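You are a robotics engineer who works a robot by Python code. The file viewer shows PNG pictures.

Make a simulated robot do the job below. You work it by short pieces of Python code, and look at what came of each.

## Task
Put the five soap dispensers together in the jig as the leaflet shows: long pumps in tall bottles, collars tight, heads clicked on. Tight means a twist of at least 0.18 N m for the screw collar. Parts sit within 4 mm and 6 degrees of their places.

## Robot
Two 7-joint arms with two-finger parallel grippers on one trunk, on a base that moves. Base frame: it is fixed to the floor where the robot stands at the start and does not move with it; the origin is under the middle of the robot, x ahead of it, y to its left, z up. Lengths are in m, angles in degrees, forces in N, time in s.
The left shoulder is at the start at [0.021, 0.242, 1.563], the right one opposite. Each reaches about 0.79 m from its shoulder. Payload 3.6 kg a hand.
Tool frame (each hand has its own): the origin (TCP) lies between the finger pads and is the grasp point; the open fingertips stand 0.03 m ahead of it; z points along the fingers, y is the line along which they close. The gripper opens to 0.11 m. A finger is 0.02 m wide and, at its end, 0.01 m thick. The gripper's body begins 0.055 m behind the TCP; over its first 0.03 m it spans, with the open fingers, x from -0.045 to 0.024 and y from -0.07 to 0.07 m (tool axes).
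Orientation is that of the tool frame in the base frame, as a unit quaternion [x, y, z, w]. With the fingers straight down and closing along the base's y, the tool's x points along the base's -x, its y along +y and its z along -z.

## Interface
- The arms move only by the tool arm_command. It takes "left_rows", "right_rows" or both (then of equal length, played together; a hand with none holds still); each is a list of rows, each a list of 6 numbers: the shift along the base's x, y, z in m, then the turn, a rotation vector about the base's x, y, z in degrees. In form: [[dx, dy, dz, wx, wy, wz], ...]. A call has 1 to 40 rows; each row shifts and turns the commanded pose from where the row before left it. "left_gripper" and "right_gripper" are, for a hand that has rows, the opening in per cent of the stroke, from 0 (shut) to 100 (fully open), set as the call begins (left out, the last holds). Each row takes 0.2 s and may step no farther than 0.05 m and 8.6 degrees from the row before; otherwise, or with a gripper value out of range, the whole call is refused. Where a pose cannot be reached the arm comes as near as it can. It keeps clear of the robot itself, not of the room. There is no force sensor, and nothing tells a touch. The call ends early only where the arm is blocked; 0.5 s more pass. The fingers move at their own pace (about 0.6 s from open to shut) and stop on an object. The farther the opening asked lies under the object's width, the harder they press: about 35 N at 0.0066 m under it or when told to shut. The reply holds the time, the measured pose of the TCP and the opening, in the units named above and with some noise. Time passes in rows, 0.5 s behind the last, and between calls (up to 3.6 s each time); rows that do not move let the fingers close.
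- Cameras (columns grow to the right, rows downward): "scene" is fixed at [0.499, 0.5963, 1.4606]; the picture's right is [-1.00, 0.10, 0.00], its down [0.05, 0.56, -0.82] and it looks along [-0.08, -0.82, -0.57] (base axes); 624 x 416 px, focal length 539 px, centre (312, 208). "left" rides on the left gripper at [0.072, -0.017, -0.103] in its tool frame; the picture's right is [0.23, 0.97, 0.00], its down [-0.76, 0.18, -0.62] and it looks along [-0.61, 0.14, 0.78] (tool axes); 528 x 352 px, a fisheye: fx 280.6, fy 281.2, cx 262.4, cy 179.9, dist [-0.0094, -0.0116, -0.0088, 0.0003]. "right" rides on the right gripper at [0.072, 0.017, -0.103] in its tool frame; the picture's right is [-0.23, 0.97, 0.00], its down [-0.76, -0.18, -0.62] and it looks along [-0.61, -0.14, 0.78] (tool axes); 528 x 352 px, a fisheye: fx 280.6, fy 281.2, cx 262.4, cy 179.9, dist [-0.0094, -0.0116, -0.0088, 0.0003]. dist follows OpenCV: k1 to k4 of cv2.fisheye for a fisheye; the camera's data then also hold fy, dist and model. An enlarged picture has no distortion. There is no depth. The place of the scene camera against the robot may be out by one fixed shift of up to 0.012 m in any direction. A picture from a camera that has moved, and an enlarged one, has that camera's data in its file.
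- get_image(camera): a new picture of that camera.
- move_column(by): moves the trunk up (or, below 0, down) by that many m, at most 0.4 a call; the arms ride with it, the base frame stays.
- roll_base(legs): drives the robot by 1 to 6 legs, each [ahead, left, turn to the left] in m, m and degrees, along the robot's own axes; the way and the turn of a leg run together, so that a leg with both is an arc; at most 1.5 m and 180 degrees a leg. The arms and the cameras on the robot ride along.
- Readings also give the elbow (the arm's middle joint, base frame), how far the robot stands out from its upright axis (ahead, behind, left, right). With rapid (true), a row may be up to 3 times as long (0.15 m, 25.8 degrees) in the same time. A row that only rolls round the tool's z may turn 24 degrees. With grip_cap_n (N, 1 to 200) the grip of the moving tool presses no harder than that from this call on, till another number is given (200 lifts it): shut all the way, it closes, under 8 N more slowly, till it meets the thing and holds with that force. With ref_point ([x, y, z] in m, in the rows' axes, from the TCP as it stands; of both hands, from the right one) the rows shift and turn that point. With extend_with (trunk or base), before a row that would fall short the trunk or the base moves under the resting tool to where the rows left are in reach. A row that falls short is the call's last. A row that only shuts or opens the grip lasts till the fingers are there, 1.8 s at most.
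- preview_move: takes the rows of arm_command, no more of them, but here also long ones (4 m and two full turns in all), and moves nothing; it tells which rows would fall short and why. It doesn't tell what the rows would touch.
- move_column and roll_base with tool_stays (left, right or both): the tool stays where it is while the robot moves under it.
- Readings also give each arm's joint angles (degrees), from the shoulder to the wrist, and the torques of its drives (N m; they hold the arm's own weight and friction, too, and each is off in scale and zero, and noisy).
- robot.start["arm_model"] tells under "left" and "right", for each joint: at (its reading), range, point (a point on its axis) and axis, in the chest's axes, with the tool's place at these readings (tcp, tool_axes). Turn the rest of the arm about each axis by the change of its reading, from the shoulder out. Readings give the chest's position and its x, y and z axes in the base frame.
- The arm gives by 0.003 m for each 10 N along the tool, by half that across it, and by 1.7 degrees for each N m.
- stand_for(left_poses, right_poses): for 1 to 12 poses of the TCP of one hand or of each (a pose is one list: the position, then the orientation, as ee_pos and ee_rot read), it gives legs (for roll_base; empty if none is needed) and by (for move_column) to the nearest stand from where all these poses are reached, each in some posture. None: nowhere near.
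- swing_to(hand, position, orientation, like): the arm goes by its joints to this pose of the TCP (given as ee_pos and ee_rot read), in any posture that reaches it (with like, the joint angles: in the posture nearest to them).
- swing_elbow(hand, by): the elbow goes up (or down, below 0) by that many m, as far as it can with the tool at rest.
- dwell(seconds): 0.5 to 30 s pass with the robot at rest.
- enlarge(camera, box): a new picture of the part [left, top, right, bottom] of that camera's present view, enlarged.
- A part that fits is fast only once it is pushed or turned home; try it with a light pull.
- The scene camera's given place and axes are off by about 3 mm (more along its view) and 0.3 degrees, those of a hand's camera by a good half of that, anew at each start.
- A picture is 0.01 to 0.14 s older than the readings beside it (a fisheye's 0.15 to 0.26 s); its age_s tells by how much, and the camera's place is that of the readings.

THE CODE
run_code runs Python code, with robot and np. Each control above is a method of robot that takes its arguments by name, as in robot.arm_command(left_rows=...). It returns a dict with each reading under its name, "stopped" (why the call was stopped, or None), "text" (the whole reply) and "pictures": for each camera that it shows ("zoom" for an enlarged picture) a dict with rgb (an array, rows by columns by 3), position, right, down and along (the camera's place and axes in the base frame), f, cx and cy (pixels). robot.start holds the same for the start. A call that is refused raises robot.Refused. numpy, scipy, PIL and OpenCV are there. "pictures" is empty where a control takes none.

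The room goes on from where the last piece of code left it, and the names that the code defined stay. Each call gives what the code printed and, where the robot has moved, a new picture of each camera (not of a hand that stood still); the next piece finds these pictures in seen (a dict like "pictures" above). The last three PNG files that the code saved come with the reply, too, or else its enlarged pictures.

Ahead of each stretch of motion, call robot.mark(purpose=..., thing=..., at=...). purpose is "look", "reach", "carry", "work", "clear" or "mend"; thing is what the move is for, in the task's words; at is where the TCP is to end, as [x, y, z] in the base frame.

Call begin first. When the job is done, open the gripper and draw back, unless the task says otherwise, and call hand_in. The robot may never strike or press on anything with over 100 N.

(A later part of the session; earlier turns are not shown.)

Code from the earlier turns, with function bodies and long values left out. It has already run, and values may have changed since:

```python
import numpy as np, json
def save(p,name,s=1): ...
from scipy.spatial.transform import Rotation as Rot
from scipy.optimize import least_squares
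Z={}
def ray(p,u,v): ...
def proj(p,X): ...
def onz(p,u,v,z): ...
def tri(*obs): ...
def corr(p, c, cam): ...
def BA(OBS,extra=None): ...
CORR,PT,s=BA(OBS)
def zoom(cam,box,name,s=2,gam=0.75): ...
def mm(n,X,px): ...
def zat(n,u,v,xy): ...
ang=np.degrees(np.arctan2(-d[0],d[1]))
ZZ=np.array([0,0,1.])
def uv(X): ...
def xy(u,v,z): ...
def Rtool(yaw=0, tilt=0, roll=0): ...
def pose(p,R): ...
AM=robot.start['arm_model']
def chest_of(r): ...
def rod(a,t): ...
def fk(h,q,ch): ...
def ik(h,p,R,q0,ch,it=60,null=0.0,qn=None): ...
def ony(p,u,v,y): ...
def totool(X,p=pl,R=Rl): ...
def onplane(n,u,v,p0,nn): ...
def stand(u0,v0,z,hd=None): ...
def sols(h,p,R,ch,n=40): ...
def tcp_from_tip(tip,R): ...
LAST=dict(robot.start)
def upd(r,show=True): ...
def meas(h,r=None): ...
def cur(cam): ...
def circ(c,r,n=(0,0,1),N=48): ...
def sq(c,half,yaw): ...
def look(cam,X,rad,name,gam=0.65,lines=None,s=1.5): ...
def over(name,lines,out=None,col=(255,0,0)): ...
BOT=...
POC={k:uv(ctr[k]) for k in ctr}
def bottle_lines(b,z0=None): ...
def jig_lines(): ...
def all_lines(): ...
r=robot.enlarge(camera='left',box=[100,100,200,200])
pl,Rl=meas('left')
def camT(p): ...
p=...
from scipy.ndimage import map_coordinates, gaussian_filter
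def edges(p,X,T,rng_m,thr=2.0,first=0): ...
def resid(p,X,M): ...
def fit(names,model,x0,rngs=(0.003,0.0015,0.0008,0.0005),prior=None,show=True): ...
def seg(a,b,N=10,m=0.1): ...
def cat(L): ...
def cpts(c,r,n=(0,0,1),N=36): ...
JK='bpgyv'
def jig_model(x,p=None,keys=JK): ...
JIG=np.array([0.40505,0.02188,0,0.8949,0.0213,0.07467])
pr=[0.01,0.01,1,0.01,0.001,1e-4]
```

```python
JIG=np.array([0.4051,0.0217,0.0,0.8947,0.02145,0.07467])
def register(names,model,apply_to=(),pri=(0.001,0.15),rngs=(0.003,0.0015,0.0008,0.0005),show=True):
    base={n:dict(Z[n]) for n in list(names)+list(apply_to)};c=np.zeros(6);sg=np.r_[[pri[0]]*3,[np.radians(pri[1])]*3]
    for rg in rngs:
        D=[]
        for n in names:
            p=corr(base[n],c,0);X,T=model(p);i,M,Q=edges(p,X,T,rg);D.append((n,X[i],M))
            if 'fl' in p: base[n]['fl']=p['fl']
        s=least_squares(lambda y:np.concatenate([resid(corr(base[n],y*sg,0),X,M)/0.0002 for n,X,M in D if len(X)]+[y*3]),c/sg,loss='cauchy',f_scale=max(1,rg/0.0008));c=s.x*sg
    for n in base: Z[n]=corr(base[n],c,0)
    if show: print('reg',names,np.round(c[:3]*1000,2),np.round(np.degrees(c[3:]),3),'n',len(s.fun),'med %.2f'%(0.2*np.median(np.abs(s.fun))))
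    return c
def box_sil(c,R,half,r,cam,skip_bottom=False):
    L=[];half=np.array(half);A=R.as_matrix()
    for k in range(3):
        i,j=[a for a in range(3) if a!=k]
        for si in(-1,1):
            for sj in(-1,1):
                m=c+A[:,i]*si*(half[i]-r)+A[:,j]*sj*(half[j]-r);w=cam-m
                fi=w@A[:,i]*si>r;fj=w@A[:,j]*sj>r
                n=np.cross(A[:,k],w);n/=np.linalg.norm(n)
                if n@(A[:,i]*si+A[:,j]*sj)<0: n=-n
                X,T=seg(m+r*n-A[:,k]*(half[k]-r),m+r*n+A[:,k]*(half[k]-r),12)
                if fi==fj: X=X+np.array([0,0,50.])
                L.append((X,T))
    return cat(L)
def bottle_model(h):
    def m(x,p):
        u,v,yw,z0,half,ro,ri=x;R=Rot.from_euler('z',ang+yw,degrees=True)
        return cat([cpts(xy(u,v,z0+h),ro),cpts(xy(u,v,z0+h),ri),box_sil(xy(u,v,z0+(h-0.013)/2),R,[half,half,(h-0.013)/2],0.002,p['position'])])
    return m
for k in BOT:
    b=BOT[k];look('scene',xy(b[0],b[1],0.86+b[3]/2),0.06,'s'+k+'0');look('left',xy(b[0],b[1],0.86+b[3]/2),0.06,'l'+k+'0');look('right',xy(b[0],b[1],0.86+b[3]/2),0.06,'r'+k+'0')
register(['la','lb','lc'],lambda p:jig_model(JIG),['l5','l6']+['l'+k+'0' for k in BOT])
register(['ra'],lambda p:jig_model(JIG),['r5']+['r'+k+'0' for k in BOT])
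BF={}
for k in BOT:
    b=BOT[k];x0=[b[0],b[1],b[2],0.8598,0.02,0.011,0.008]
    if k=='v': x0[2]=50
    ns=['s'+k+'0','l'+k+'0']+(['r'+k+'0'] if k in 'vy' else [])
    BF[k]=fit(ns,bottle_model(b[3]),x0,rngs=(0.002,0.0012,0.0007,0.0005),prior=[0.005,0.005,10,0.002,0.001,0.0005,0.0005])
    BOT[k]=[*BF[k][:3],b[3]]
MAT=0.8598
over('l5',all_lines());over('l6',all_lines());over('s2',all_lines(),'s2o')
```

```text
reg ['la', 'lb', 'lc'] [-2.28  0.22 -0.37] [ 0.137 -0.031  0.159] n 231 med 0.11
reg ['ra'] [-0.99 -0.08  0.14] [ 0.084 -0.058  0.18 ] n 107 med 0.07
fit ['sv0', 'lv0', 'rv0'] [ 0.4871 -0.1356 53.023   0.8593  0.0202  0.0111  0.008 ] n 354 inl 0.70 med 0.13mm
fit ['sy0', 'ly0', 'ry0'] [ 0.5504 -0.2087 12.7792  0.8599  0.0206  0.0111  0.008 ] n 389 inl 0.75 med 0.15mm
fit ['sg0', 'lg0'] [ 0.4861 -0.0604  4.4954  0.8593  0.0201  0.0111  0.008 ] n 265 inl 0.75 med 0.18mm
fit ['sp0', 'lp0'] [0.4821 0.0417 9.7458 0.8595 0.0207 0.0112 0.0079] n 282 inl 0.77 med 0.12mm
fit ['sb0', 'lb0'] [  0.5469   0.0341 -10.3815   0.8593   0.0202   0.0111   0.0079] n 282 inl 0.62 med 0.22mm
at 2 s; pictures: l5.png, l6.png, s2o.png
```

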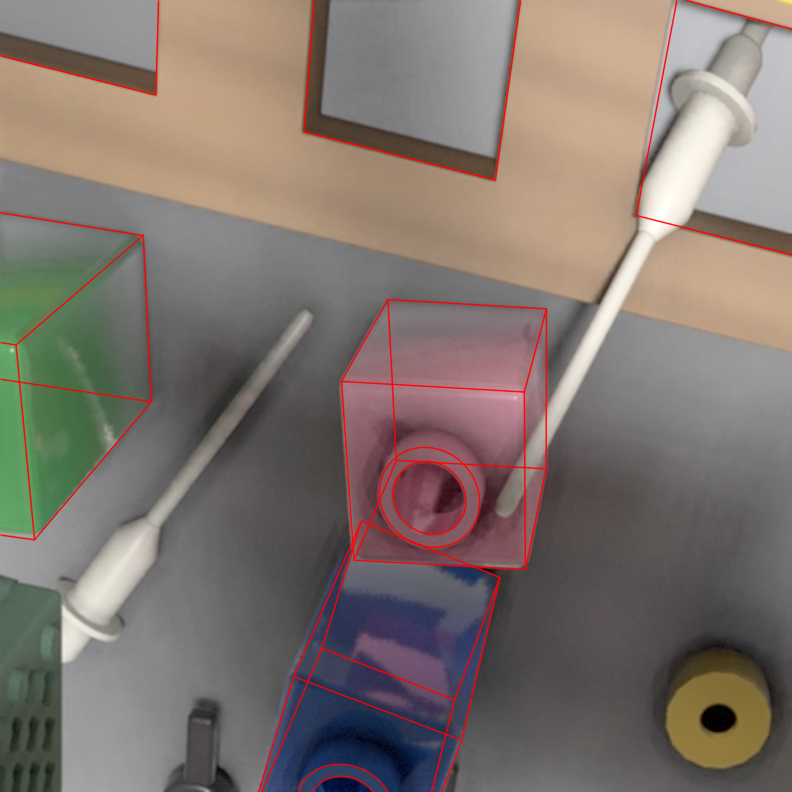

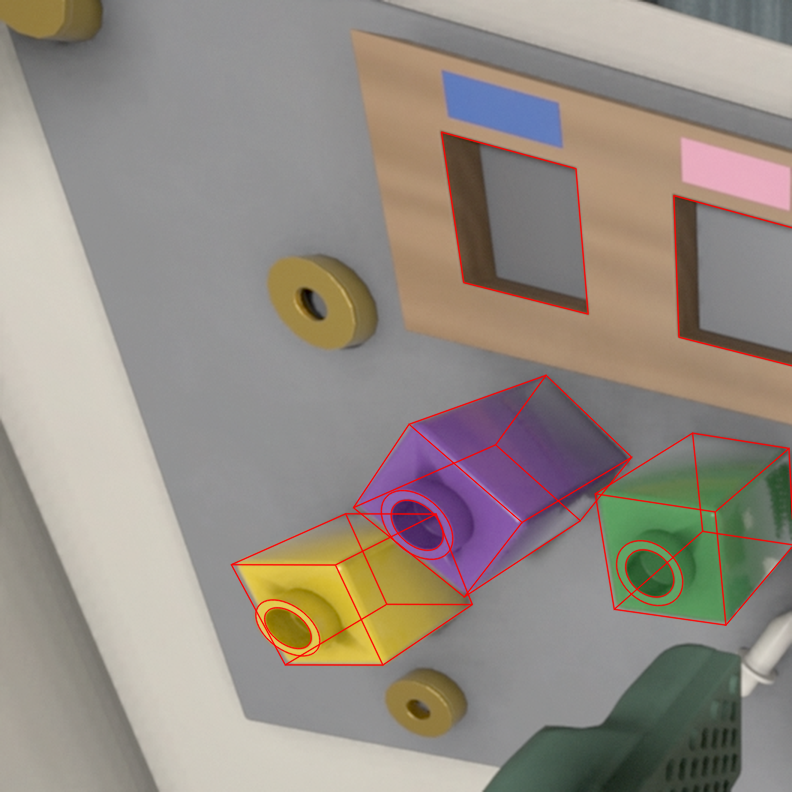

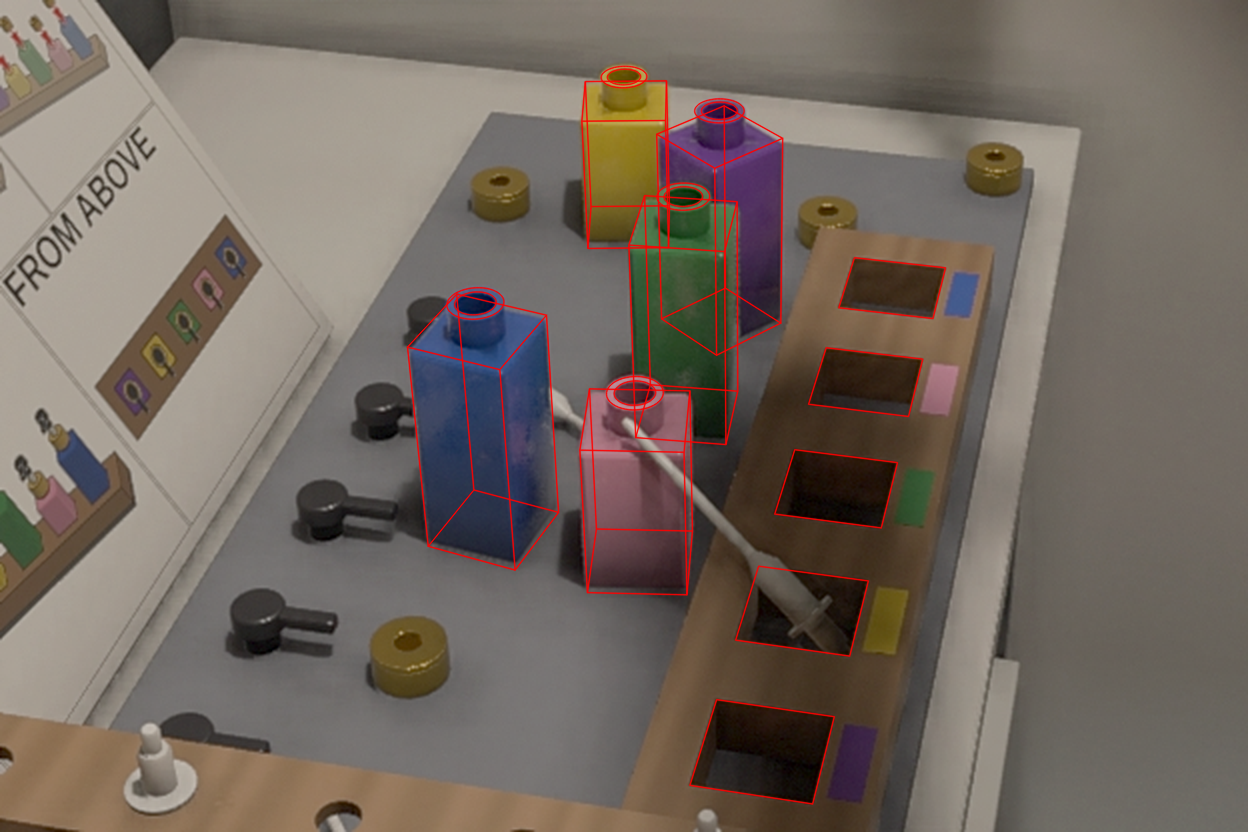

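```python
def bottle_model(x,p):
    u,v,yw,z0,zs,zn,half=x;R=Rot.from_euler('z',ang+yw,degrees=True)
    return cat([cpts(xy(u,v,zn),0.0111),cpts(xy(u,v,zn),0.008),box_sil(xy(u,v,(z0+zs)/2),R,[half,half,(zs-z0)/2],0.002,p['position'])])
for k in BOT:
    b=BOT[k];zn=BF[k][3]+b[3];x0=[b[0],b[1],b[2],0.8622,zn-0.012,zn,0.0203]
    ns=['s'+k+'0','l'+k+'0']+(['r'+k+'0'] if k in 'vy' else [])
    BF[k]=fit(ns,bottle_model,x0,rngs=(0.0012,0.0007,0.0005),prior=[0.005,0.005,10,0.002,0.003,0.002,0.001])
# pump: s from the flange's underside toward the tube tip
def pump_prof(long=True): return [(-0.0232,-0.0170,0.00275),(-0.0145,-0.0035,0.0052),(0.002,0.024,0.00635),(0.036,(0.102 if long else 0.073)-0.002,0.002)]
def pump_pts(c,a,cam,long=True,smax=1,smin=-1):
    L=[]
    for s0,s1,r in pump_prof(long):
        s0=max(s0,smin);s1=min(s1,smax)
        if s1<=s0: continue
        n=np.cross(a,cam-c);n/=np.linalg.norm(n)
        for sg in(-1,1): L.append(seg(c+a*s0+sg*r*n,c+a*s1+sg*r*n,int(max(4,(s1-s0)/0.002)),0.03))
    w=cam-c;wp=w-(w@a)*a
    for s_,sg in((0,1),(-0.002,-1)):
        X,T=cpts(c+a*s_,0.0105,a,32);rad=X-c-a*s_
        vis=(sg*(w@a)>0)|(rad@wp>0)
        n=np.cross(a,w);n/=np.linalg.norm(n);hid=(np.abs(rad@n)<0.0068)&(rad@wp<0)
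        X=X.copy();X[~vis|hid]+=[0,0,50.];L.append((X,T))
    return cat(L)
def dirv(az,el): return Rot.from_euler('z',ang+az,degrees=True).apply([np.cos(np.radians(el)),0,np.sin(np.radians(el))])
def pump_model(x,p): return pump_pts(xy(*x[:3]),dirv(x[3],x[4]),p['position'])
def pump_lines(c,a,cam,long=True):
    L=[circ(c,0.0105,a),circ(c-a*0.002,0.0105,a)];n=np.cross(a,cam-c);n/=np.linalg.norm(n);ln=0.102 if long else 0.073
    pr=[(-0.0245,0.00275),(-0.016,0.00275),(-0.016,0.0052),(0,0.0052),(0,0.00635),(0.025,0.00635),(0.033,0.002),(ln,0.002)]
    P=[c+a*s+n*r for s,r in pr]+[c+a*s-n*r for s,r in pr[::-1]];return L+[np.array(P+P[:1])]
PA=fit(['l5','lc','sb','s5'],pump_model,[0.4030,0.091,0.8873,-22.1,33.5],rngs=(0.002,0.001,0.0006,0.0004))
look('left',xy(0.52,0.245,0.87),0.07,'lB');look('scene',xy(0.52,0.245,0.87),0.06,'sB');look('left',xy(0.53,-0.035,0.87),0.07,'lC')
register(['la','lb','lc'],lambda p:jig_model(JIG),[],show=True)
c_=np.r_[np.array([-2.28,0.22,-0.37])*1e-3,np.radians([0.137,-0.031,0.159])]
for n in('lB','lC'): Z[n]=corr(Z[n],c_,0)
PB=fit(['lB','sB','l2'],pump_model,[0.4995,0.2742,0.8728,-51.5,-4.7],rngs=(0.002,0.001,0.0006,0.0004))
PC=fit(['lC','r3','l3'],pump_model,[0.5615,-0.05,0.8726,150,-4.7],rngs=(0.002,0.001,0.0006,0.0004))
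for n,P in(('sb',PA),('sB',PB),('lC',PC)): over(n,pump_lines(xy(*P[:3]),dirv(*P[3:]),Z[n]['position']))
```

```text
fit ['sv0', 'lv0', 'rv0'] [ 0.4871 -0.1356 51.2915  0.8621  0.9577  0.9723  0.0206] n 379 inl 0.71 med 0.10mm
fit ['sy0', 'ly0', 'ry0'] [ 0.5504 -0.2087 12.7173  0.8608  0.9306  0.9449  0.0206] n 405 inl 0.79 med 0.14mm
fit ['sg0', 'lg0'] [ 0.4858 -0.0603  4.542   0.8624  0.9585  0.9724  0.0206] n 287 inl 0.70 med 0.15mm
fit ['sp0', 'lp0'] [0.482  0.0418 9.7121 0.8625 0.9324 0.9446 0.0206] n 280 inl 0.75 med 0.10mm
fit ['sb0', 'lb0'] [ 0.5467  0.0342 -8.1415  0.8619  0.9582  0.9724  0.0207] n 277 inl 0.80 med 0.09mm
fit ['l5', 'lc', 'sb', 's5'] [  0.4041   0.0879   0.8846 -20.9825  35.2274] n 548 inl 0.73 med 0.12mm
reg ['la', 'lb', 'lc'] [-0.01  0.08  0.03] [0.01  0.    0.003] n 231 med 0.10
fit ['lB', 'sB', 'l2'] [  0.5001   0.2735   0.8719 -51.7882  -3.3202] n 351 inl 0.59 med 0.23mm
fit ['lC', 'r3', 'l3'] [  0.5609  -0.0503   0.8712 150.6286  -2.2037] n 276 inl 0.58 med 0.25mm
at 2 s; pictures: sb.png, sB.png, lC.png
```

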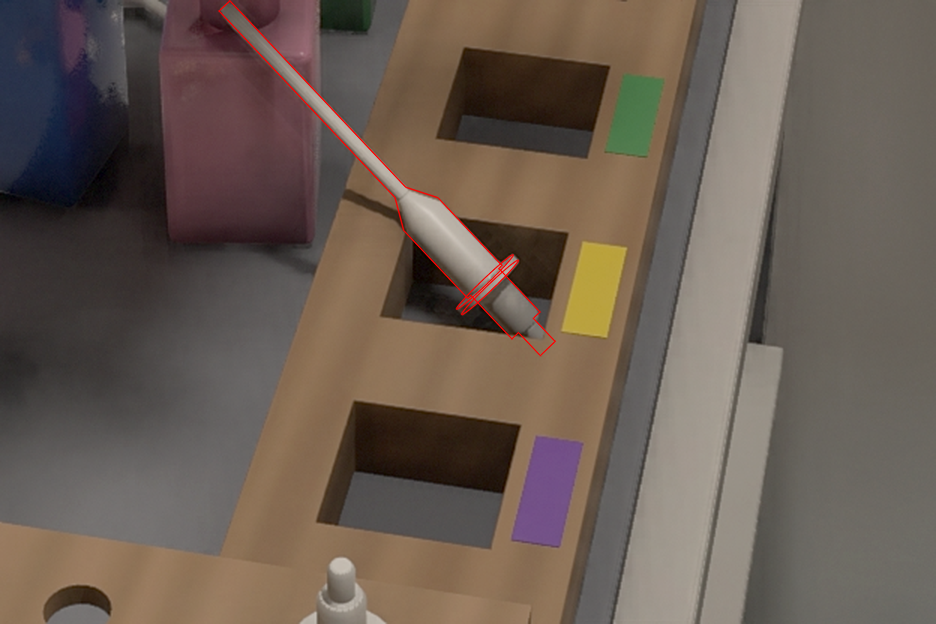

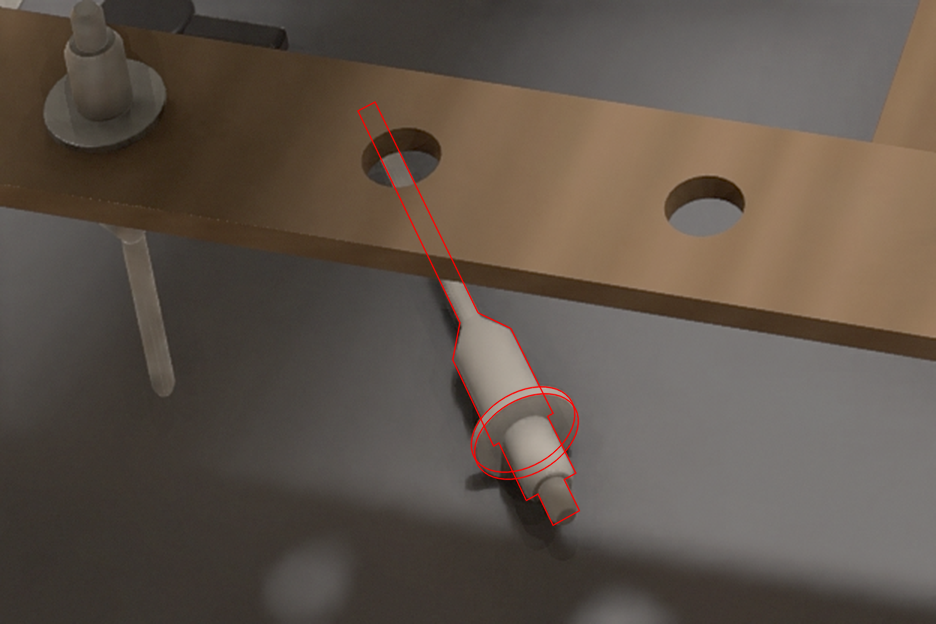

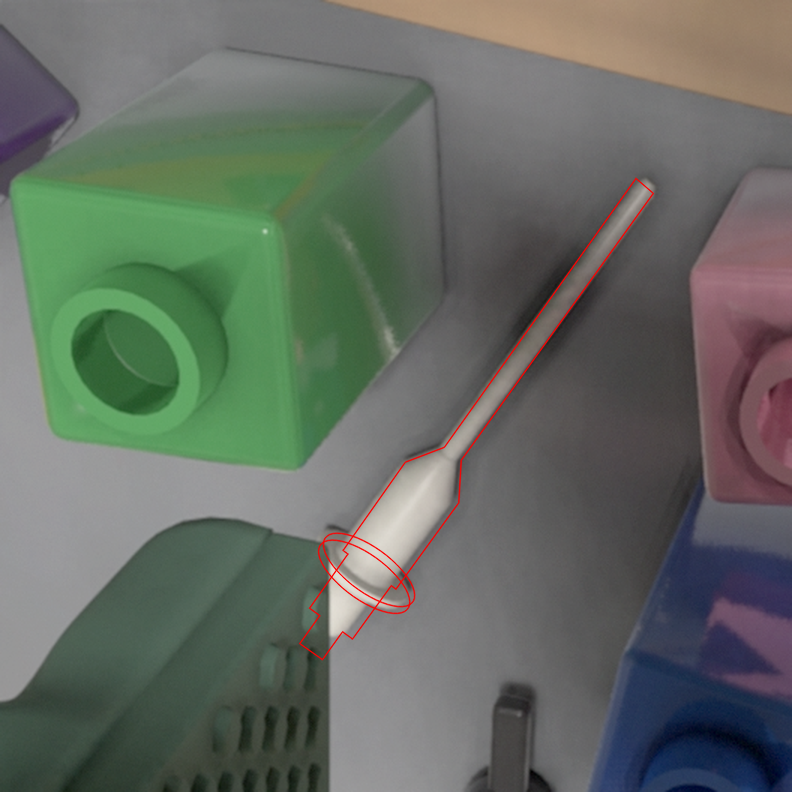

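```python
from scipy.spatial.transform import Slerp
MAT=0.862
for k in BF: BOT[k]=[*BF[k][:3],BF[k][5]-MAT]
CMD={h:meas(h) for h in('left','right')}
LOG=[]
def path(start,wps,v=0.04,w=7.5,blend=0.03,acc=0.016,vend=None,tipref=True):
    """wps: list of (tip position, Rot[, speed per row]). returns TCP poses per row"""
    off=np.array([0,0,0.03]) if tipref else np.zeros(3)
    P=[start[0]+start[1].apply(off)]+[np.array(x[0],float) for x in wps];Rs=[start[1]]+[x[1] for x in wps];sp=[x[2] if len(x)>2 else v for x in wps]
    # dense polyline in a joint length measure
    ds=0.0005;DP=[P[0]];DQ=[Rs[0].as_quat()];VV=[sp[0]]
    for i in range(len(wps)):
        L=max(np.linalg.norm(P[i+1]-P[i]),np.degrees((Rs[i+1]*Rs[i].inv()).magnitude())*v/w);n=max(1,int(np.ceil(L/ds)));t=np.arange(1,n+1)/n
        DP+=list(P[i]+t[:,None]*(P[i+1]-P[i]));DQ+=list(Slerp([0,1],Rot.concatenate([Rs[i],Rs[i+1]]))(t).as_quat());VV+=[sp[i]]*n
    DP=np.array(DP);DQ=np.array(DQ);VV=np.array(VV,float)
    for i in range(1,len(DQ)):
        if DQ[i]@DQ[i-1]<0: DQ[i]*=-1
    N=len(DP);k=int(blend/2/ds);SP=DP.copy();SQ=DQ.copy();cp=np.cumsum(np.vstack([np.zeros(3),DP]),0);cq=np.cumsum(np.vstack([np.zeros(4),DQ]),0)
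    for i in range(N):
        j=min(k,i,N-1-i);SP[i]=(cp[i+j+1]-cp[i-j])/(2*j+1);SQ[i]=(cq[i+j+1]-cq[i-j])/(2*j+1)
    VV[0]=min(VV[0],0.003);VV[-1]=min(VV[-1],0.003 if vend is None else vend)
    for i in range(1,N): VV[i]=min(VV[i],np.sqrt(VV[i-1]**2+2*acc*ds))
    for i in range(N-2,-1,-1): VV[i]=min(VV[i],np.sqrt(VV[i+1]**2+2*acc*ds))
    T=np.r_[0,np.cumsum(ds/((VV[1:]+VV[:-1])/2))];n=int(np.ceil(T[-1]-1e-6))
    while True:
        ii=np.interp(np.arange(1,n+1)*T[-1]/n,T,np.arange(N));out=[]
        for x in ii:
            a=min(int(x),N-2);f=x-a;R=Rot.from_quat(SQ[a]*(1-f)+SQ[a+1]*f);out.append((SP[a]*(1-f)+SP[a+1]*f-R.apply(off),R))
        rw=np.array(torows(start,out))
        if np.linalg.norm(rw[:,:3],axis=1).max()<0.0495 and np.linalg.norm(rw[:,3:],axis=1).max()<8.5: return out
        n+=1
def torows(start,poses):
    rows=[];p,R=start
    for q,S_ in poses: rows.append([float(x) for x in np.r_[q-p,(S_*R.inv()).as_rotvec(degrees=True)]]);p,R=q,S_
    return rows
def plan(left=None,right=None,**kw):
    return {h:path(CMD[h],w,**kw) for h,w in(('left',left),('right',right)) if w is not None}
def rows_of(PL):
    n=max(len(x) for x in PL.values());return {h+'_rows':torows(CMD[h],PL[h]+[PL[h][-1]]*(n-len(PL[h]))) for h in PL}
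def prev(PL):
    r=robot.preview_move(**rows_of(PL));print('preview',{h:len(PL[h]) for h in PL},r['text']);return 'short' not in r['text'] or 'no row' in r['text']
def run(PL,lg=None,rg=None,show=True,**kw):
    a=rows_of(PL)
    if lg is not None: a['left_gripper']=float(lg/110*100)
    if rg is not None: a['right_gripper']=float(rg/110*100)
    r=robot.arm_command(**a,**kw);upd(r,False)
    for h in PL:
        CMD[h]=PL[h][-1];p,R=meas(h);e=uv(p-CMD[h][0]);er=uv((R*CMD[h][1].inv()).as_rotvec(degrees=True))
        LOG.append((h,CMD[h],dict(LAST)))
        if show: print(h,'t',r['t'],'tip',uv(p+R.apply([0,0,0.03])),'err mm',np.round(e*1000,1),'deg',np.round(er,2),'w',r[h+'_grip_width'],'\n    q',r[h+'_joint angles'],'tq',r[h+'_joint torques'],'elbow',np.round(uv(r[h+'_elbow']),3),'chest z',r['chest position'][2])
    if r.get('stopped') or 'short' in r['text']: print('!!!',r['text'][:600])
    return r
def hold(h,n=1): return {h:[CMD[h]]*n}
def tip(h): return CMD[h][0]+CMD[h][1].apply([0,0,0.03])
def mark(purpose,thing,tp,R=None):
    tp=np.array(tp)-(R.apply([0,0,0.03]) if R is not None else np.array([0,0,-0.03]));robot.mark(purpose=purpose,thing=thing,at=[round(float(x),4) for x in tp])
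def simq(h,poses,ch=None,q=None,null=0.1):
    ch=ch or chest_of(LAST);q=np.array(LAST[h+'_joint angles'] if q is None else q,float);out=[]
    for p,R in poses:
        q,e,a,el=ik(h,p,R,q,ch,null=null);out.append((q,e,a,uv(el)))
    return out
def showsim(o,every=4):
    for i,(q,e,a,el) in enumerate(o):
        if i%every==0 or i==len(o)-1 or e>1e-3: print('  ',i,np.round(q),'%.1fmm %.1fdeg'%(e*1000,a),np.round(el,3))
DZ=0.24
aA=dirv(*PA[3:]);RA=Rtool(PA[3],PA[4]);tipA=xy(*PA[:3])+0.047*aA+RA.apply([0,0,0.007])
print('check',RA.as_matrix().T@aA)
hovA=tipA-RA.apply([0,0,0.06])
RV=Rtool(BOT['v'][2]-90);hovV=xy(BOT['v'][0],BOT['v'][1],0.995)
PL=plan(left=[(hovA+DZ*ZZ,RA)],right=[(hovV+DZ*ZZ,RV)])
prev(PL)
for h in PL: showsim(simq(h,PL[h]))
c0=np.array(LAST['chest position'])
for px in [(487,70),(500,120),(535,160)]:
    o,d=ray(cur('scene'),*px);t=(c0-o)[:2]@d[:2]/(d[:2]@d[:2]);X=o+t*d;print('chest sil',uv(X),np.linalg.norm((X-c0)[:2]))
```

```text
check [-1.  0.  0.]
preview {'left': 8, 'right': 8} every row is in reach
   0 [  79.    4. -107.   94. -130.   87. -112.] 0.0mm 0.0deg [0.4   0.365 1.494]
   4 [  87.    2. -120.  111. -154.   81.  -93.] 0.0mm 0.0deg [0.405 0.357 1.529]
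   7 [ 100.  -11. -137.  117. -164.   73.  -66.] 0.0mm 0.0deg [0.395 0.29  1.594]
   0 [  -6.   11.   19.  121.   87. -162.   62.] 0.0mm 0.0deg [ 0.086 -0.183  1.257]
   4 [  20.   42.  -23.  114.  104. -142.  116.] 0.0mm 0.0deg [ 0.198 -0.312  1.345]
   7 [  41.   43.  -43.  106.  108. -133.  131.] 0.0mm 0.0deg [ 0.266 -0.312  1.394]
chest sil [0.2212 0.1114 1.2452] 0.1485094896917695
chest sil [0.1958 0.1096 1.1862] 0.12358657431573437
chest sil [0.1465 0.1118 1.1396] 0.07482167136989075
at 2 s; pictures: scene
```

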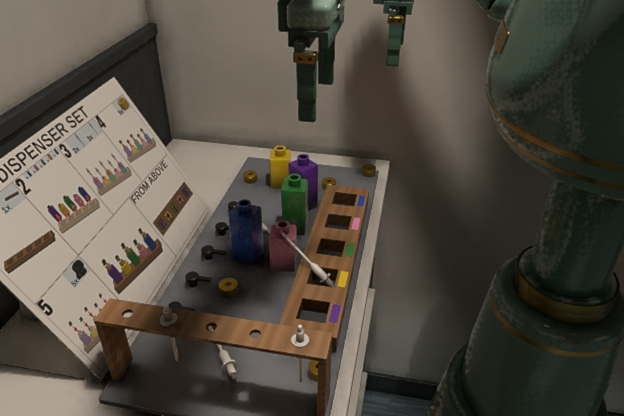

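```python
def route_r():
    W=[]
    for k,pk,yw in [('v','v',BOT['v'][2]-90),('y','y',BOT['y'][2]),('g','g',BOT['g'][2]),('p','p',BOT['p'][2]),('b','b',BOT['b'][2])]:
        b=BOT[k];zg=MAT+b[3]-0.014-0.025;R=Rtool(yw);P=POC[pk]
        W+=[(xy(b[0],b[1],0.985),R),(xy(b[0],b[1],zg),R),(xy(b[0],b[1],zg+0.043),R),(xy(P[0],P[1],zg+0.043),Rtool()),(xy(P[0],P[1],zg),Rtool()),(xy(P[0],P[1],0.985),Rtool())]
    for c,pk in [('c1','b'),('c2','p'),('c3','g')]:
        C=uv(PT[c]);P=POC[pk];R=Rtool()
        W+=[(xy(C[0],C[1],0.99),R),(xy(C[0],C[1],0.864),R),(xy(C[0],C[1],1.01),R),(xy(P[0],P[1],1.01),R),(xy(P[0],P[1],0.96),R),(xy(P[0],P[1],1.01),R)]
    return W
for v0 in (0.132,0.18):
  for dz in (0.24,0.18,0.12):
    ch=stand(0.07,v0,1.562-dz);st=(xy(0.34,-0.25+v0-0.132,1.17-dz),CMD['right'][1]);Pp=path(st,route_r())
    o=simq('right',Pp,ch=ch);E=np.array([x[3] for x in o]);Q=np.array([x[0] for x in o]);er=np.array([x[1] for x in o]);n=len(o)
    print(v0,dz,n,'min elbow v by fifths',np.round([E[i*n//5:(i+1)*n//5,1].min() for i in range(5)],3),'maxerr',np.round([er[i*n//5:(i+1)*n//5].max()*1000 for i in range(5)]),Q.min(0).round(),Q.max(0).round())
```

```text
0.132 0.24 140 min elbow v by fifths [-0.326 -0.331 -0.408 -0.419 -0.331] maxerr [0. 0. 0. 0. 0.] [  -6.    6.  -90.   40.   86. -162.   36.] [ 74.  86.  20. 126. 110. -69. 134.]
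0.132 0.18 140 min elbow v by fifths [-0.304 -0.309 -0.4   -0.414 -0.321] maxerr [0. 0. 0. 0. 7.] [  -4.    2.  -81.   18.   78. -163.   20.] [ 61.  82.  22. 121.  99. -65. 124.]
0.132 0.12 140 min elbow v by fifths [-0.252 -0.259 -0.384 -0.403 -0.301] maxerr [  0.   0.   0.   0. 108.] [  -4.  -23.  -68.    7.  -34. -160.   12.] [ 65.  74.  54. 119.  88. -65. 102.]
0.18 0.24 140 min elbow v by fifths [-0.294 -0.296 -0.368 -0.373 -0.309] maxerr [0. 0. 0. 0. 0.] [  -5.   11.  -87.   30.   86. -162.   25.] [ 70.  90.  20. 124. 110. -66. 130.]
0.18 0.18 140 min elbow v by fifths [-0.272 -0.272 -0.361 -0.37  -0.299] maxerr [ 0.  0.  0.  0. 15.] [  -4.    6.  -76.    6.   77. -163.    8.] [ 62.  85.  23. 119.  99. -61. 120.]
0.18 0.12 140 min elbow v by fifths [-0.217 -0.222 -0.346 -0.36  -0.278] maxerr [ 0.  0.  0.  0. 41.] [  -4.   -4.  -62.   22.   52. -160.   15.] [ 58.  76.  23. 119.  90. -64. 100.]
at 2 s; pictures: none, as the robot has not moved
```

```python
DZ=0.15
PL=plan(left=[(hovA+DZ*ZZ,RA)],right=[(hovV+DZ*ZZ,RV)])
prev(PL)
for h in PL: showsim(simq(h,PL[h]),100)
mark('reach','pump in the jig and purple bottle',hovV)
r=run(PL,lg=26,rg=58)
```

```text
preview {'left': 8, 'right': 8} left hand would fall short: row 7, 8 (row 7: joint 3, 5 at its end (1 is at the shoulder); short by 0.004 m and 2.0 degrees; another posture of the arm reaches the last pose; with extend_with the robot looks for a place from which the rows are in reach)
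   0 [  79.    4. -107.   94. -130.   87. -112.] 0.0mm 0.0deg [0.399 0.364 1.491]
   6 [  88.  -14. -142.  102. -161.   66.  -68.] 5.8mm 3.9deg [0.391 0.278 1.525]
   7 [  87.  -14. -142.  101. -161.   67.  -70.] 8.2mm 5.5deg [0.39  0.276 1.521]
   0 [  -5.    6.   23.  120.   82. -163.   57.] 0.0mm 0.0deg [ 0.094 -0.155  1.252]
   7 [  18.   13.   -9.   97.   76. -148.  109.] 0.0mm 0.0deg [ 0.214 -0.179  1.281]
left t 3.9 tip [0.4114 0.0836 1.1131] err mm [ 1.2 -2.   9. ] deg [0.41 3.   1.35] w 0.0266 
    q [90.1, -17.2, -146.7, 103.5, -164.8, 64.1, -58.4] tq [8.18, 0.94, 4.52, -1.51, -0.52, 0.29, -0.13] elbow [0.384 0.266 1.541] chest z 1.5636
right t 3.9 tip [ 0.4798 -0.1423  1.1445] err mm [-7.2 -6.8 -0.5] deg [0.04 0.23 1.92] w 0.0584 
    q [17.3, -5.6, 10.8, 98.2, 53.8, -151.4, 87.3] tq [10.43, 1.2, -1.52, 6.08, 0.08, 0.04, -0.06] elbow [ 0.212 -0.087  1.275] chest z 1.5636
!!! t: 3.9
left_ee_pos: [0.4051, -0.0321, 1.1385]
left_ee_rot: [0.302, 0.912, -0.093, 0.262]
left_grip_width: 0.0266
left_joint angles: [90.1, -17.2, -146.7, 103.5, -164.8, 64.1, -58.4]
left_joint torques: [8.18, 0.94, 4.52, -1.51, -0.52, 0.29, -0.13]
left_elbow: [0.4452, 0.1405, 1.5414]
left hand out of reach, approached as far as the arm can: row 7 (row 7: joint 3, 5 at its end (1 is at the shoulder); short by 0.004 m and 2.0 degrees)
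right_ee_pos: [0.4163, -0.278, 1.1745]
right_ee_rot: [0.454, 0.891, 0.0, -0.002]
right_grip_width: 0.0584
right_joint angles: [17.3, -5.6, 10.8, 98.2, 53.8, -151.4
at 4 s; pictures: scene, right, left
```

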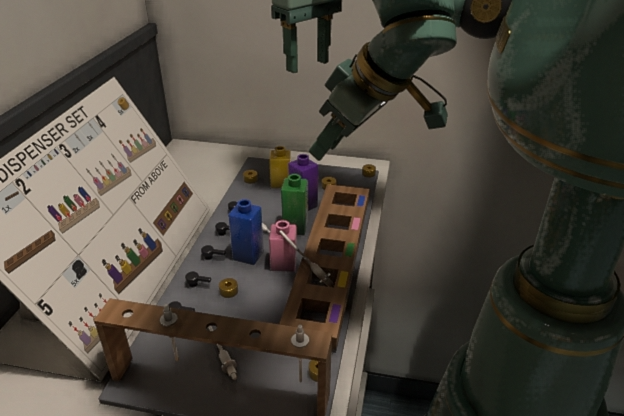

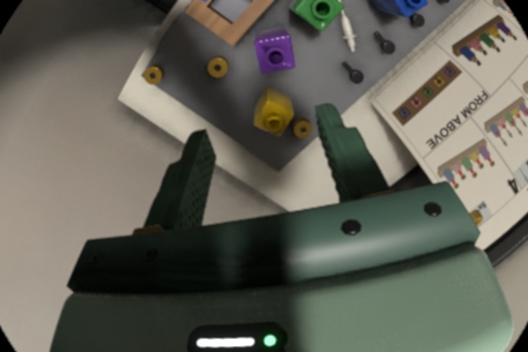

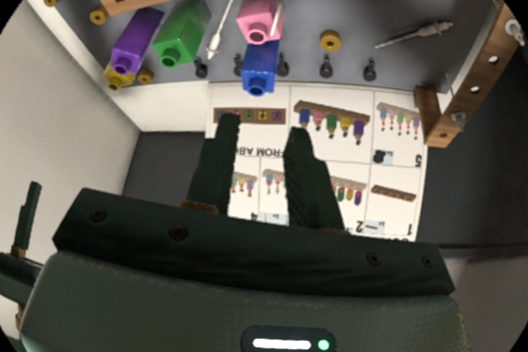

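```python
for h in CMD: CMD[h]=meas(h)
pl,Rl=meas('left')
look('scene',pl+Rl.apply([0.03,0,-0.08]),0.12,'g2',gam=0.45,s=2)
def boxl(p,R,lo,hi):
    C=np.array([[x,y,z] for x in(lo[0],hi[0]) for y in(lo[1],hi[1]) for z in(lo[2],hi[2])]);C=p+R.apply(C)
    return [C[[i,j]] for i in range(8) for j in range(i) if bin(i^j).count('1')==1]
def hand_boxes(h,w):
    sg=-1 if h=='left' else 1
    return [((-0.01,w/2,-0.055),(0.01,w/2+0.014,0.03)),((-0.01,-w/2-0.014,-0.055),(0.01,-w/2,0.03)),((-0.024,-0.056,-0.102),(0.024,0.056,-0.055)),((-0.045,-0.025,-0.10),(-0.024,0.025,-0.057)),
            ((0.06,sg*0.017-0.016,-0.13),(0.097,sg*0.017+0.016,-0.093)),((-0.033,-0.033,-0.17),(0.033,0.033,-0.102))]
over('g2',sum([boxl(pl,Rl,*b) for b in hand_boxes('left',0.0266)],[]))
def selfmotion(h,q,ch,n=200,sg=1):
    q=np.array(q,float);x,T,P,A=fk(h,q,ch);R=Rot.from_matrix(T);out=[];pn=None
    for i in range(n):
        x_,T_,P,A=fk(h,q,ch);J=np.r_[np.cross(A,x_-P).T,0.2*A.T];nv=np.linalg.svd(J)[2][-1]
        if pn is None:
            dz=np.sum(np.cross(A[:3],P[3]-P[:3])*nv[:3,None],0)[2]
            if dz*sg<0: nv=-nv
        elif nv@pn<0: nv=-nv
        pn=nv;q2=q+3*nv
        if i>3 and ((q2<AM[h]['rg'][:,0]-0.5)|(q2>AM[h]['rg'][:,1]+0.5)).any(): break
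        q,e,a,el=ik(h,x,R,q2,ch);out.append((q,e,a,uv(el)))
    return out
showsim(selfmotion('left',LAST['left_joint angles'],chest_of(LAST),sg=-1),8)
```

```text
0 [  90.  -16. -146.  103. -164.   65.  -61.] 0.8mm 0.5deg [0.386 0.268 1.537]
   3 [  90.  -18. -147.  103. -164.   64.  -58.] 0.4mm 0.3deg [0.385 0.262 1.541]
at 4 s; pictures: g2.png
```

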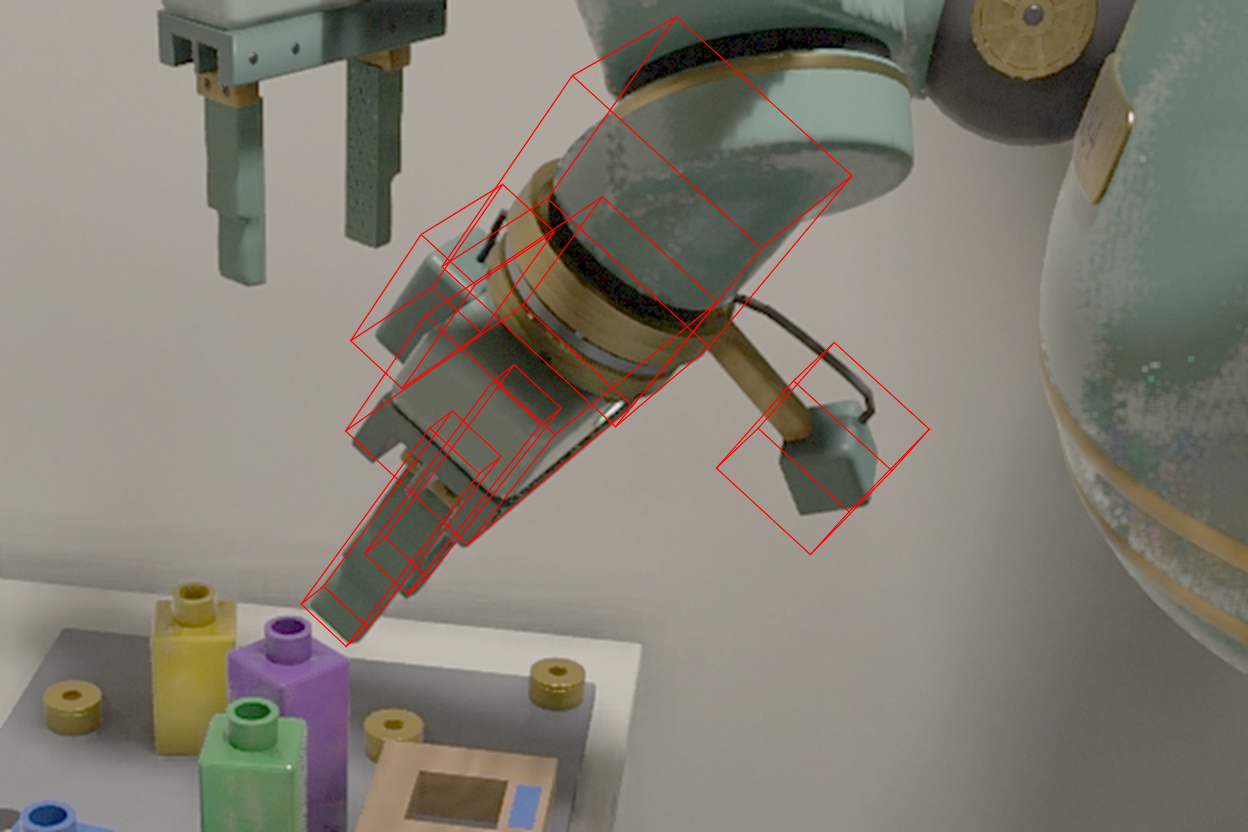

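```python
import copy
def nolim(h):
    AM[h+'_x']=dict(AM[h]);AM[h+'_x']['rg']=np.array([[-400,400.]]*7);return h+'_x'
showsim(selfmotion(nolim('left'),LAST['left_joint angles'],chest_of(LAST),n=110,sg=-1),8)
ch=chest_of(LAST)
o=sols('left',*CMD['left'],ch,60);o.sort(key=lambda t:t[1][2])
for q,el in o: print(np.round(q),el)
```

```text
0 [  89.  -16. -146.  103. -165.   65.  -60.] 0.0mm 0.0deg [0.387 0.27  1.535]
   8 [  81.   -6. -137.  103. -171.   73.  -76.] 0.0mm 0.0deg [0.393 0.316 1.497]
   16 [  73.    1. -127.  103. -177.   81.  -91.] 0.0mm 0.0deg [0.385 0.356 1.453]
   24 [  62.    8. -116.  103. -185.   87. -106.] 0.0mm 0.0deg [0.363 0.387 1.407]
   32 [  51.   12. -104.  103. -193.   92. -120.] 0.0mm 0.0deg [0.33  0.406 1.363]
   40 [  39.   13.  -91.  103. -201.   95. -134.] 0.0mm 0.0deg [0.288 0.413 1.323]
   48 [  27.   12.  -78.  103. -208.   97. -148.] 0.0mm 0.0deg [0.238 0.407 1.289]
   56 [  15.    8.  -65.  103. -216.   96. -162.] 0.0mm 0.0deg [0.183 0.387 1.264]
   64 [   3.    0.  -52.  103. -222.   92. -175.] 0.0mm 0.0deg [0.127 0.351 1.253]
   72 [  -7.  -10.  -40.  103. -227.   86. -188.] 0.0mm 0.0deg [0.075 0.301 1.259]
   80 [ -16.  -22.  -30.  103. -230.   78. -200.] 0.0mm 0.0deg [0.037 0.242 1.284]
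   88 [ -23.  -35.  -20.  103. -230.   68. -213.] 0.0mm 0.0deg [0.019 0.183 1.325]
   96 [ -28.  -49.  -11.  103. -229.   58. -226.] 0.0mm 0.0deg [0.022 0.132 1.375]
   104 [ -31.  -63.   -2.  103. -225.   49. -240.] 0.0mm 0.0deg [0.043 0.095 1.426]
   109 [ -30.  -70.    5.  103. -221.   44. -249.] 0.0mm 0.0deg [0.061 0.08  1.455]
[  1.  -1. -50. 103.  12. -91.  57.] [0.1165 0.3427 1.2526]
[  1.  -1. -50. 103.  12. -91.  57.] [0.117  0.343  1.2526]
[ -2.  -4. -47. 103.   9. -90.  53.] [0.1032 0.3307 1.2532]
[ -2.  -4. -46. 103.   8. -89.  51.] [0.0991 0.3268 1.2536]
[   6.    2.  -55.  103.  140.   93. -171.] [0.1406 0.3613 1.2542]
[  6.   3. -55. 103.  16. -94.  65.] [0.1426 0.3627 1.2545]
[ -8. -11. -39. 103. 133.  85. 171.] [0.0696 0.2939 1.261 ]
[  13.    7.  -62.  103.  143.   95. -164.] [0.1735 0.3818 1.2612]
[ -9. -11. -39. 103. 133.  85. 171.] [0.0689 0.293  1.2612]
[ -9. -11. -38. 103. 133.  85. 171.] [0.0686 0.2925 1.2614]
[-12. -16. -35. 103. 132.  82. 166.] [0.0542 0.2722 1.269 ]
[  18.    9.  -68.  103.  146.   96. -158.] [0.1981 0.3937 1.2695]
[-14. -18. -32. 103.  -3. -80.  29.] [0.0462 0.2591 1.2749]
[ 21.  10. -71. 103.  27. -96.  84.] [0.2115 0.399  1.2752]
[ 23.  11. -73. 103.  28. -97.  86.] [0.2189 0.4016 1.2786]
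[ 23.  11. -73. 103.  28. -97.  86.] [0.2211 0.4023 1.2797]
[-17. -23. -29. 103.  -6. -77.  22.] [0.0352 0.2374 1.2864]
[  28.   12.  -79.  103.  152.   97. -147.] [0.2422 0.4082 1.291 ]
[  38.   13.  -89.  103.  158.   95. -136.] [0.2814 0.4132 1.3174]
[  44.   13.  -95.  103.  162.   94. -129.] [0.3038 0.4121 1.3362]
[  78.   -3. -133.  103.   50.  -76.  140.] [0.3911 0.3342 1.478 ]
[  90.  -18. -147.  103.   50.  -64.  157.] [0.3847 0.2625 1.5399]
at 4 s; pictures: none, as the robot has not moved
```

```python
def pv(h,wps,dz=0,start=None):
    poses=[(tcp_from_tip(np.array(w[0])+dz*ZZ,w[1]),w[1]) for w in wps]
    r=robot.preview_move(**{h+'_rows':torows(start or CMD[h],poses)});return r['text']
def Rzx(z,x):
    z=np.array(z,float);z/=np.linalg.norm(z);x=np.array(x,float);x=x-(x@z)*z;x/=np.linalg.norm(x);return Rot.from_matrix(np.array([x,np.cross(z,x),z]).T)
for dz in (0.12,0.15,0.18,0.22):
    print('dz',dz)
    print(' grasp',pv('left',[(tipA-RA.apply([0,0,0.04]),RA),(tipA,RA)],dz))
    print(' lift',pv('left',[(tipA,RA),(tipA+0.035*ZZ,RA),(tipA+xy(0.01,0.04,0.08),Rtool(0,15)),(xy(0.48,0.25,1.06),Rtool(40,0))],dz))
    for az,el,zaz in [(90,-45,None),(75,-55,None),(60,-45,None)]:
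        a=dirv(az,el);zl=dirv(az+180,-90-el);RH=Rzx(zl,-a)
        print(' hand',az,el,pv('left',[(tipA,RA),(tipA+0.035*ZZ,RA),(tipA+xy(0.01,0.04,0.08),Rtool(0,15)),(xy(0.48,0.25,1.06),Rtool(40,0)),(xy(0.48,0.12,1.06),RH)],dz))
```

```text
dz 0.12
 grasp left hand would fall short: row 1, 2 (row 1: joint 3, 5 at its end (1 is at the shoulder); short by 0.047 m and 4.0 degrees; another posture of the arm reaches the last pose; with extend_with the robot looks for a place from which the rows are in reach)
 lift left hand would fall short: row 1, 2 (row 1: joint 3, 5 at its end (1 is at the shoulder); short by 0.082 m and 4.0 degrees; another posture of the arm reaches the last pose; with extend_with the robot looks for a place from which the rows are in reach)
 hand 90 -45 left hand would fall short: row 1, 2 (row 1: joint 3, 5 at its end (1 is at the shoulder); short by 0.082 m and 4.0 degrees; another posture of the arm reaches the last pose; with extend_with the robot looks for a place from which the rows are in reach)
 hand 75 -55 left hand would fall short: row 1, 2 (row 1: joint 3, 5 at its end (1 is at the shoulder); short by 0.082 m and 4.0 degrees; another posture of the arm reaches the last pose; with extend_with the robot looks for a place from which the rows are in reach)
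 hand 60 -45 left hand would fall short: row 1, 2 (row 1: joint 3, 5 at its end (1 is at the shoulder); short by 0.082 m and 4.0 degrees; another posture of the arm reaches the last pose; with extend_with the robot looks for a place from which the rows are in reach)
dz 0.15
 grasp left hand would fall short: row 1 (row 1: joint 3, 5 at its end (1 is at the shoulder); short by 0.023 m and 3.0 degrees; another posture of the arm reaches the last pose; with extend_with the robot looks for a place from which the rows are in reach)
 lift left hand would fall short: row 1, 2 (row 1: joint 3, 5 at its end (1 is at the shoulder); short by 0.056 m and 3.0 degrees; another posture of the arm reaches the last pose; with extend_with the robot looks for a place from which the rows are in reach)
 hand 90 -45 left hand would fall short: row 1, 2 (row 1: joint 3, 5 at its end (1 is at the shoulder); short by 0.056 m and 3.0 degrees; another posture of the arm reaches the last pose; with extend_with the robot looks for a place from which the rows are in reach)
 hand 75 -55 left hand would fall short: row 1, 2 (row 1: joint 3, 5 at its end (1 is at the shoulder); short by 0.056 m and 3.0 degrees; another posture of the arm reaches the last pose; with extend_with the robot looks for a place from which the rows are in reach)
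 hand 60 -45 left hand would fall short: row 1, 2 (row 1: joint 3, 5 at its end (1 is at the shoulder); short by 0.056 m and 3.0 degrees; another posture of the arm reaches the last pose; with extend_with the robot looks for a place from which the rows are in reach)
dz 0.18
 grasp left hand would fall short: row 1 (row 1: joint 3, 5 at its end (1 is at the shoulder); short by 0.006 m and 2.0 degrees; another posture of the arm reaches the last pose; with extend_with the robot looks for a place from which the rows are in reach)
 lift left hand would fall short: row 1 (row 1: joint 3, 5 at its end (1 is at the shoulder); short by 0.021 m and 2.0 degrees; another posture of the arm reaches the last pose; with extend_with the robot looks for a place from which the rows are in reach)
 hand 90 -45 left hand would fall short: row 1 (row 1: joint 3, 5 at its end (1 is at the shoulder); short by 0.021 m and 2.0 degrees; another posture of the arm reaches the last pose; with extend_with the robot looks for a place from which the rows are in reach)
 hand 75 -55 left hand would fall short: row 1 (row 1: joint 3, 5 at its end (1 is at the shoulder); short by 0.021 m and 2.0 degrees; another posture of the arm reaches the last pose; with extend_with the robot looks for a place from which the rows are in reach)
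 hand 60 -45 left hand would fall short: row 1 (row 1: joint 3, 5 at its end (1 is at the shoulder); short by 0.021 m and 2.0 degrees; another posture of the arm reaches the last pose; with extend_with the robot looks for a place from which the rows are in reach)
dz 0.22
 grasp every row is in reach
 lift every row is in reach
 hand 90 -45 every row is in reach
 hand 75 -55 every row is in reach
 hand 60 -45 every row is in reach
at 4 s; pictures: scene
```

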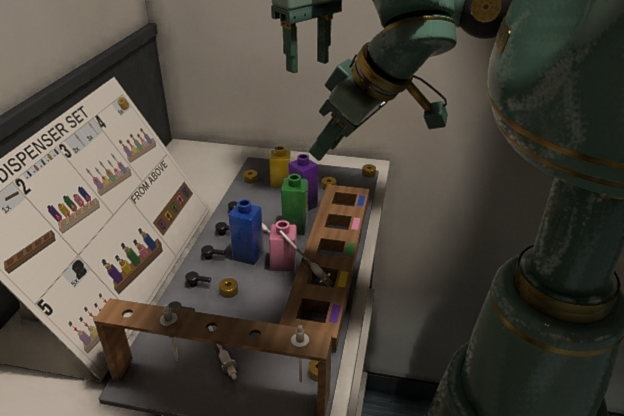

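```python
dz=0.23
a=dirv(90,-45);RH=Rzx(dirv(270,-45),-a)
base=[(tipA,RA),(tipA+0.035*ZZ,RA),(xy(0.48,0.25,1.06),Rtool(40,0)),(xy(0.48,0.12,1.06),RH)]
for yw in (0,45,90,-45):
    R=Rtool(yw)
    print('rack',yw,pv('left',base+[(xy(0.558,0.3,1.03),R),(xy(0.558,0.3,0.98),R),(xy(0.558,0.3,1.06),R),(xy(0.405,-0.05,1.05),R),(xy(0.405,-0.05,0.95),R),(xy(0.395,0.3,1.03),R),(xy(0.395,0.3,0.98),R),(xy(0.395,0.3,1.06),R),(xy(0.405,0.097,1.04),R),(xy(0.405,0.097,0.95),R)],dz))
for roll in (180,0):
    RB=Rtool(-52,65,roll);tb=xy(0.495,0.28,0.872)
    print('B',roll,pv('left',base+[(xy(0.4,0.4,1.08),Rtool(90,0) if roll else Rtool(0,20)),(tb-RB.apply([0,0,0.1])+0.1*ZZ,RB),(tb-RB.apply([0,0,0.1]),RB),(tb,RB)],dz))
    o=sols('left',tcp_from_tip(tb,RB),RB,stand(0.07,0.132,1.332),40);o.sort(key=lambda t:(t[0][5]>0,t[1][2]))
    for q,el in o[::2]: print('    ',np.round(q),el)
```

```text
rack 0 left hand would fall short: row 8, 9, 10 (row 8: the arm would meet the other arm; short by 0.009 m and 0.0 degrees; another posture of the arm reaches the last pose; with extend_with the robot looks for a place from which the rows are in reach)
rack 45 left hand would fall short: row 8, 9, 10 (row 8: the arm would meet the other arm; short by 0.01 m and 0.0 degrees; another posture of the arm reaches the last pose; with extend_with the robot looks for a place from which the rows are in reach)
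rack 90 left hand would fall short: row 9, 10 (row 9: the arm would meet the other arm; short by 0.08 m and 0.0 degrees; another posture of the arm reaches the last pose; with extend_with the robot looks for a place from which the rows are in reach)
rack -45 left hand would fall short: row 5, 6, 7, 8, 9, 10 (row 5: joint 7 at its end (1 is at the shoulder); short by 0.039 m and 31.0 degrees; another posture of the arm reaches the last pose; with extend_with the robot looks for a place from which the rows are in reach)
B 180 every row is in reach
     [  27.   49.  -74.   89. -164.  -10.   33.] [0.1972 0.5926 1.1351]
     [  33.   50.  -83.   89. -135.  -12.   10.] [0.2131 0.5952 1.1479]
     [  70.  -21.  142.   89.   12. -118.   58.] [0.362  0.2809 1.2083]
     [  70.  -20.  143.   89.   11. -117.   57.] [0.3638 0.2837 1.2102]
     [  69.   40. -140.   89.  -73.  -45.   -8.] [0.3175 0.5585 1.2219]
     [   2.  -16.   31.   89. -158.   96. -122.] [0.1243 0.3022 1.0291]
     [  8.  42. -44.  89. -74.  20. -86.] [0.1453 0.5656 1.0906]
     [  26.   49.  -73.   89.   10.   10. -150.] [0.1965 0.5924 1.1346]
     [  29.   50.  -78.   89.   25.   11. -164.] [0.2043 0.594  1.1409]
     [  46.   50. -102.   89.   64.   21.  161.] [0.2454 0.594  1.1725]
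     [  59.   46. -122.   89.   76.   33.  153.] [0.2817 0.5822 1.1985]
     [ 69. -22. 139.  89. 114. 119. 160.] [0.3579 0.2749 1.2042]
B 0 left hand would fall short: row 5, 6 (row 5: joint 4 at its end (1 is at the shoulder); short by 0.003 m and 1.0 degrees; another posture of the arm reaches the last pose; with extend_with the robot looks for a place from which the rows are in reach)
     [ -3.  -4.  16.  89.  85. -80. -62.] [0.0986 0.3601 1.0192]
     [  2. -17.  32.  89.  80. -96. -65.] [0.1258 0.3    1.0298]
     [   7.  -22.   41.   89.   77. -104.  -66.] [0.1452 0.2743 1.0402]
     [  27.   49.  -75.   89. -161.  -10. -149.] [0.1986 0.5929 1.1363]
     [  33.   50.  -83.   89. -136.  -12. -169.] [0.2123 0.5952 1.1473]
     [  69.  -21.  140.   89.   13. -118. -121.] [0.3598 0.2775 1.2061]
     [  68.   41. -137.   89.  -75.  -43.  172.] [0.3118 0.5633 1.2184]
     [ 13.  44. -52.  89. -60.  15.  87.] [0.159  0.576  1.1029]
     [ 18.  47. -61.  89. -35.  11.  69.] [0.1757 0.5852 1.1174]
     [ 22.  48. -67.  89. -14.  10.  51.] [0.186  0.5893 1.126 ]
     [  48.   49. -106.   89.   67.   23.  -21.] [0.2521 0.5927 1.1775]
     [ 68. -22. 139.  89. 114. 119. -20.] [0.3567 0.2732 1.203 ]
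     [ 69. -22. 140.  89. 113. 119. -20.] [0.3586 0.2758 1.2049]
     [ 70. -20. 143.  89. 112. 117. -22.] [0.3638 0.2837 1.2103]
     [ 71. -20. 143.  89. 112. 117. -22.] [0.3646 0.285  1.2111]
at 4 s; pictures: scene
```

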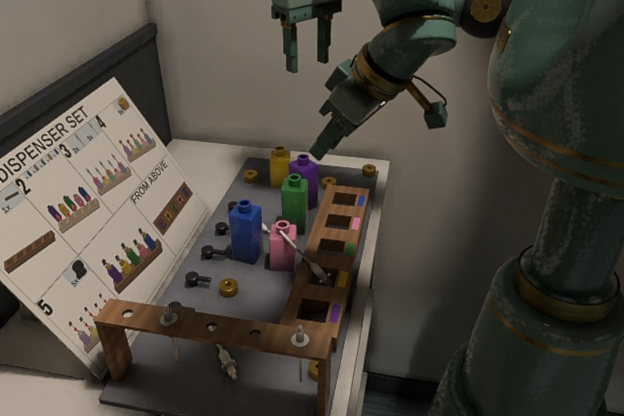

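```python
mark('reach','pump in the jig and purple bottle',hovV)
r=upd(robot.move_column(by=-0.08,tool_stays='both'))
ok=not r.get('stopped') and meas('left')[0][2]>1.13 and meas('right')[0][2]>1.168
print(r['chest position'],ok)
if ok:
    r=upd(robot.move_column(by=-0.15));print(r['text'])
```

```text
left uv [0.3968 0.0883 1.1394] w 0.0266 q [92.9, -17.2, -145.4, 105.7, -163.0, 64.1, -58.4] elbow [0.388 0.264 1.538]
right uv [ 0.4786 -0.143   1.175 ] w 0.0584 q [18.7, -8.7, 13.6, 100.3, 54.3, -157.1, 88.1] elbow [ 0.218 -0.071  1.263]
[0.1073, 0.1021, 1.5484] True
left uv [0.3966 0.09   0.9869] w 0.0266 q [93.2, -16.5, -144.5, 106.9, -164.3, 66.6, -59.6] elbow [0.393 0.262 1.387]
right uv [ 0.4798 -0.1425  1.026 ] w 0.0584 q [18.8, -8.7, 13.4, 102.1, 56.5, -159.3, 90.0] elbow [ 0.22  -0.074  1.111]
t: 7.2
left_ee_pos: [0.4055, -0.0314, 0.9869]
left_ee_rot: [0.301, 0.913, -0.091, 0.262]
left_grip_width: 0.0266
left_joint angles: [93.2, -16.5, -144.5, 106.9, -164.3, 66.6, -59.6]
left_joint torques: [7.59, 0.57, 3.99, -1.48, -0.61, 0.36, -0.09]
left_elbow: [0.4527, 0.1337, 1.3868]
right_ee_pos: [0.4161, -0.2781, 1.026]
right_ee_rot: [0.453, 0.891, 0.001, -0.001]
right_grip_width: 0.0584
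right_joint angles: [18.8, -8.7, 13.4, 102.1, 56.5, -159.3, 90.0]
right_joint torques: [10.4, 0.56, -2.08, 5.43, -0.05, 0.07, -0.05]
right_elbow: [0.188, -0.1353, 1.1106]
trunk travel left (down, up): [-0.511, 0.252]
robot x, y, heading: [0.1061, 0.105, -17.4]
stands out: [0.468, 0.311, 0.308, 0.331]
chest position: [0.1156, 0.1006, 1.3999]
chest axes: [[0.9545, -0.2973, -0.0242], [0.2974, 0.9547, 0.0001], [0.0231, -0.0073, 0.9997]]
at 7 s; pictures: scene, right, left
```

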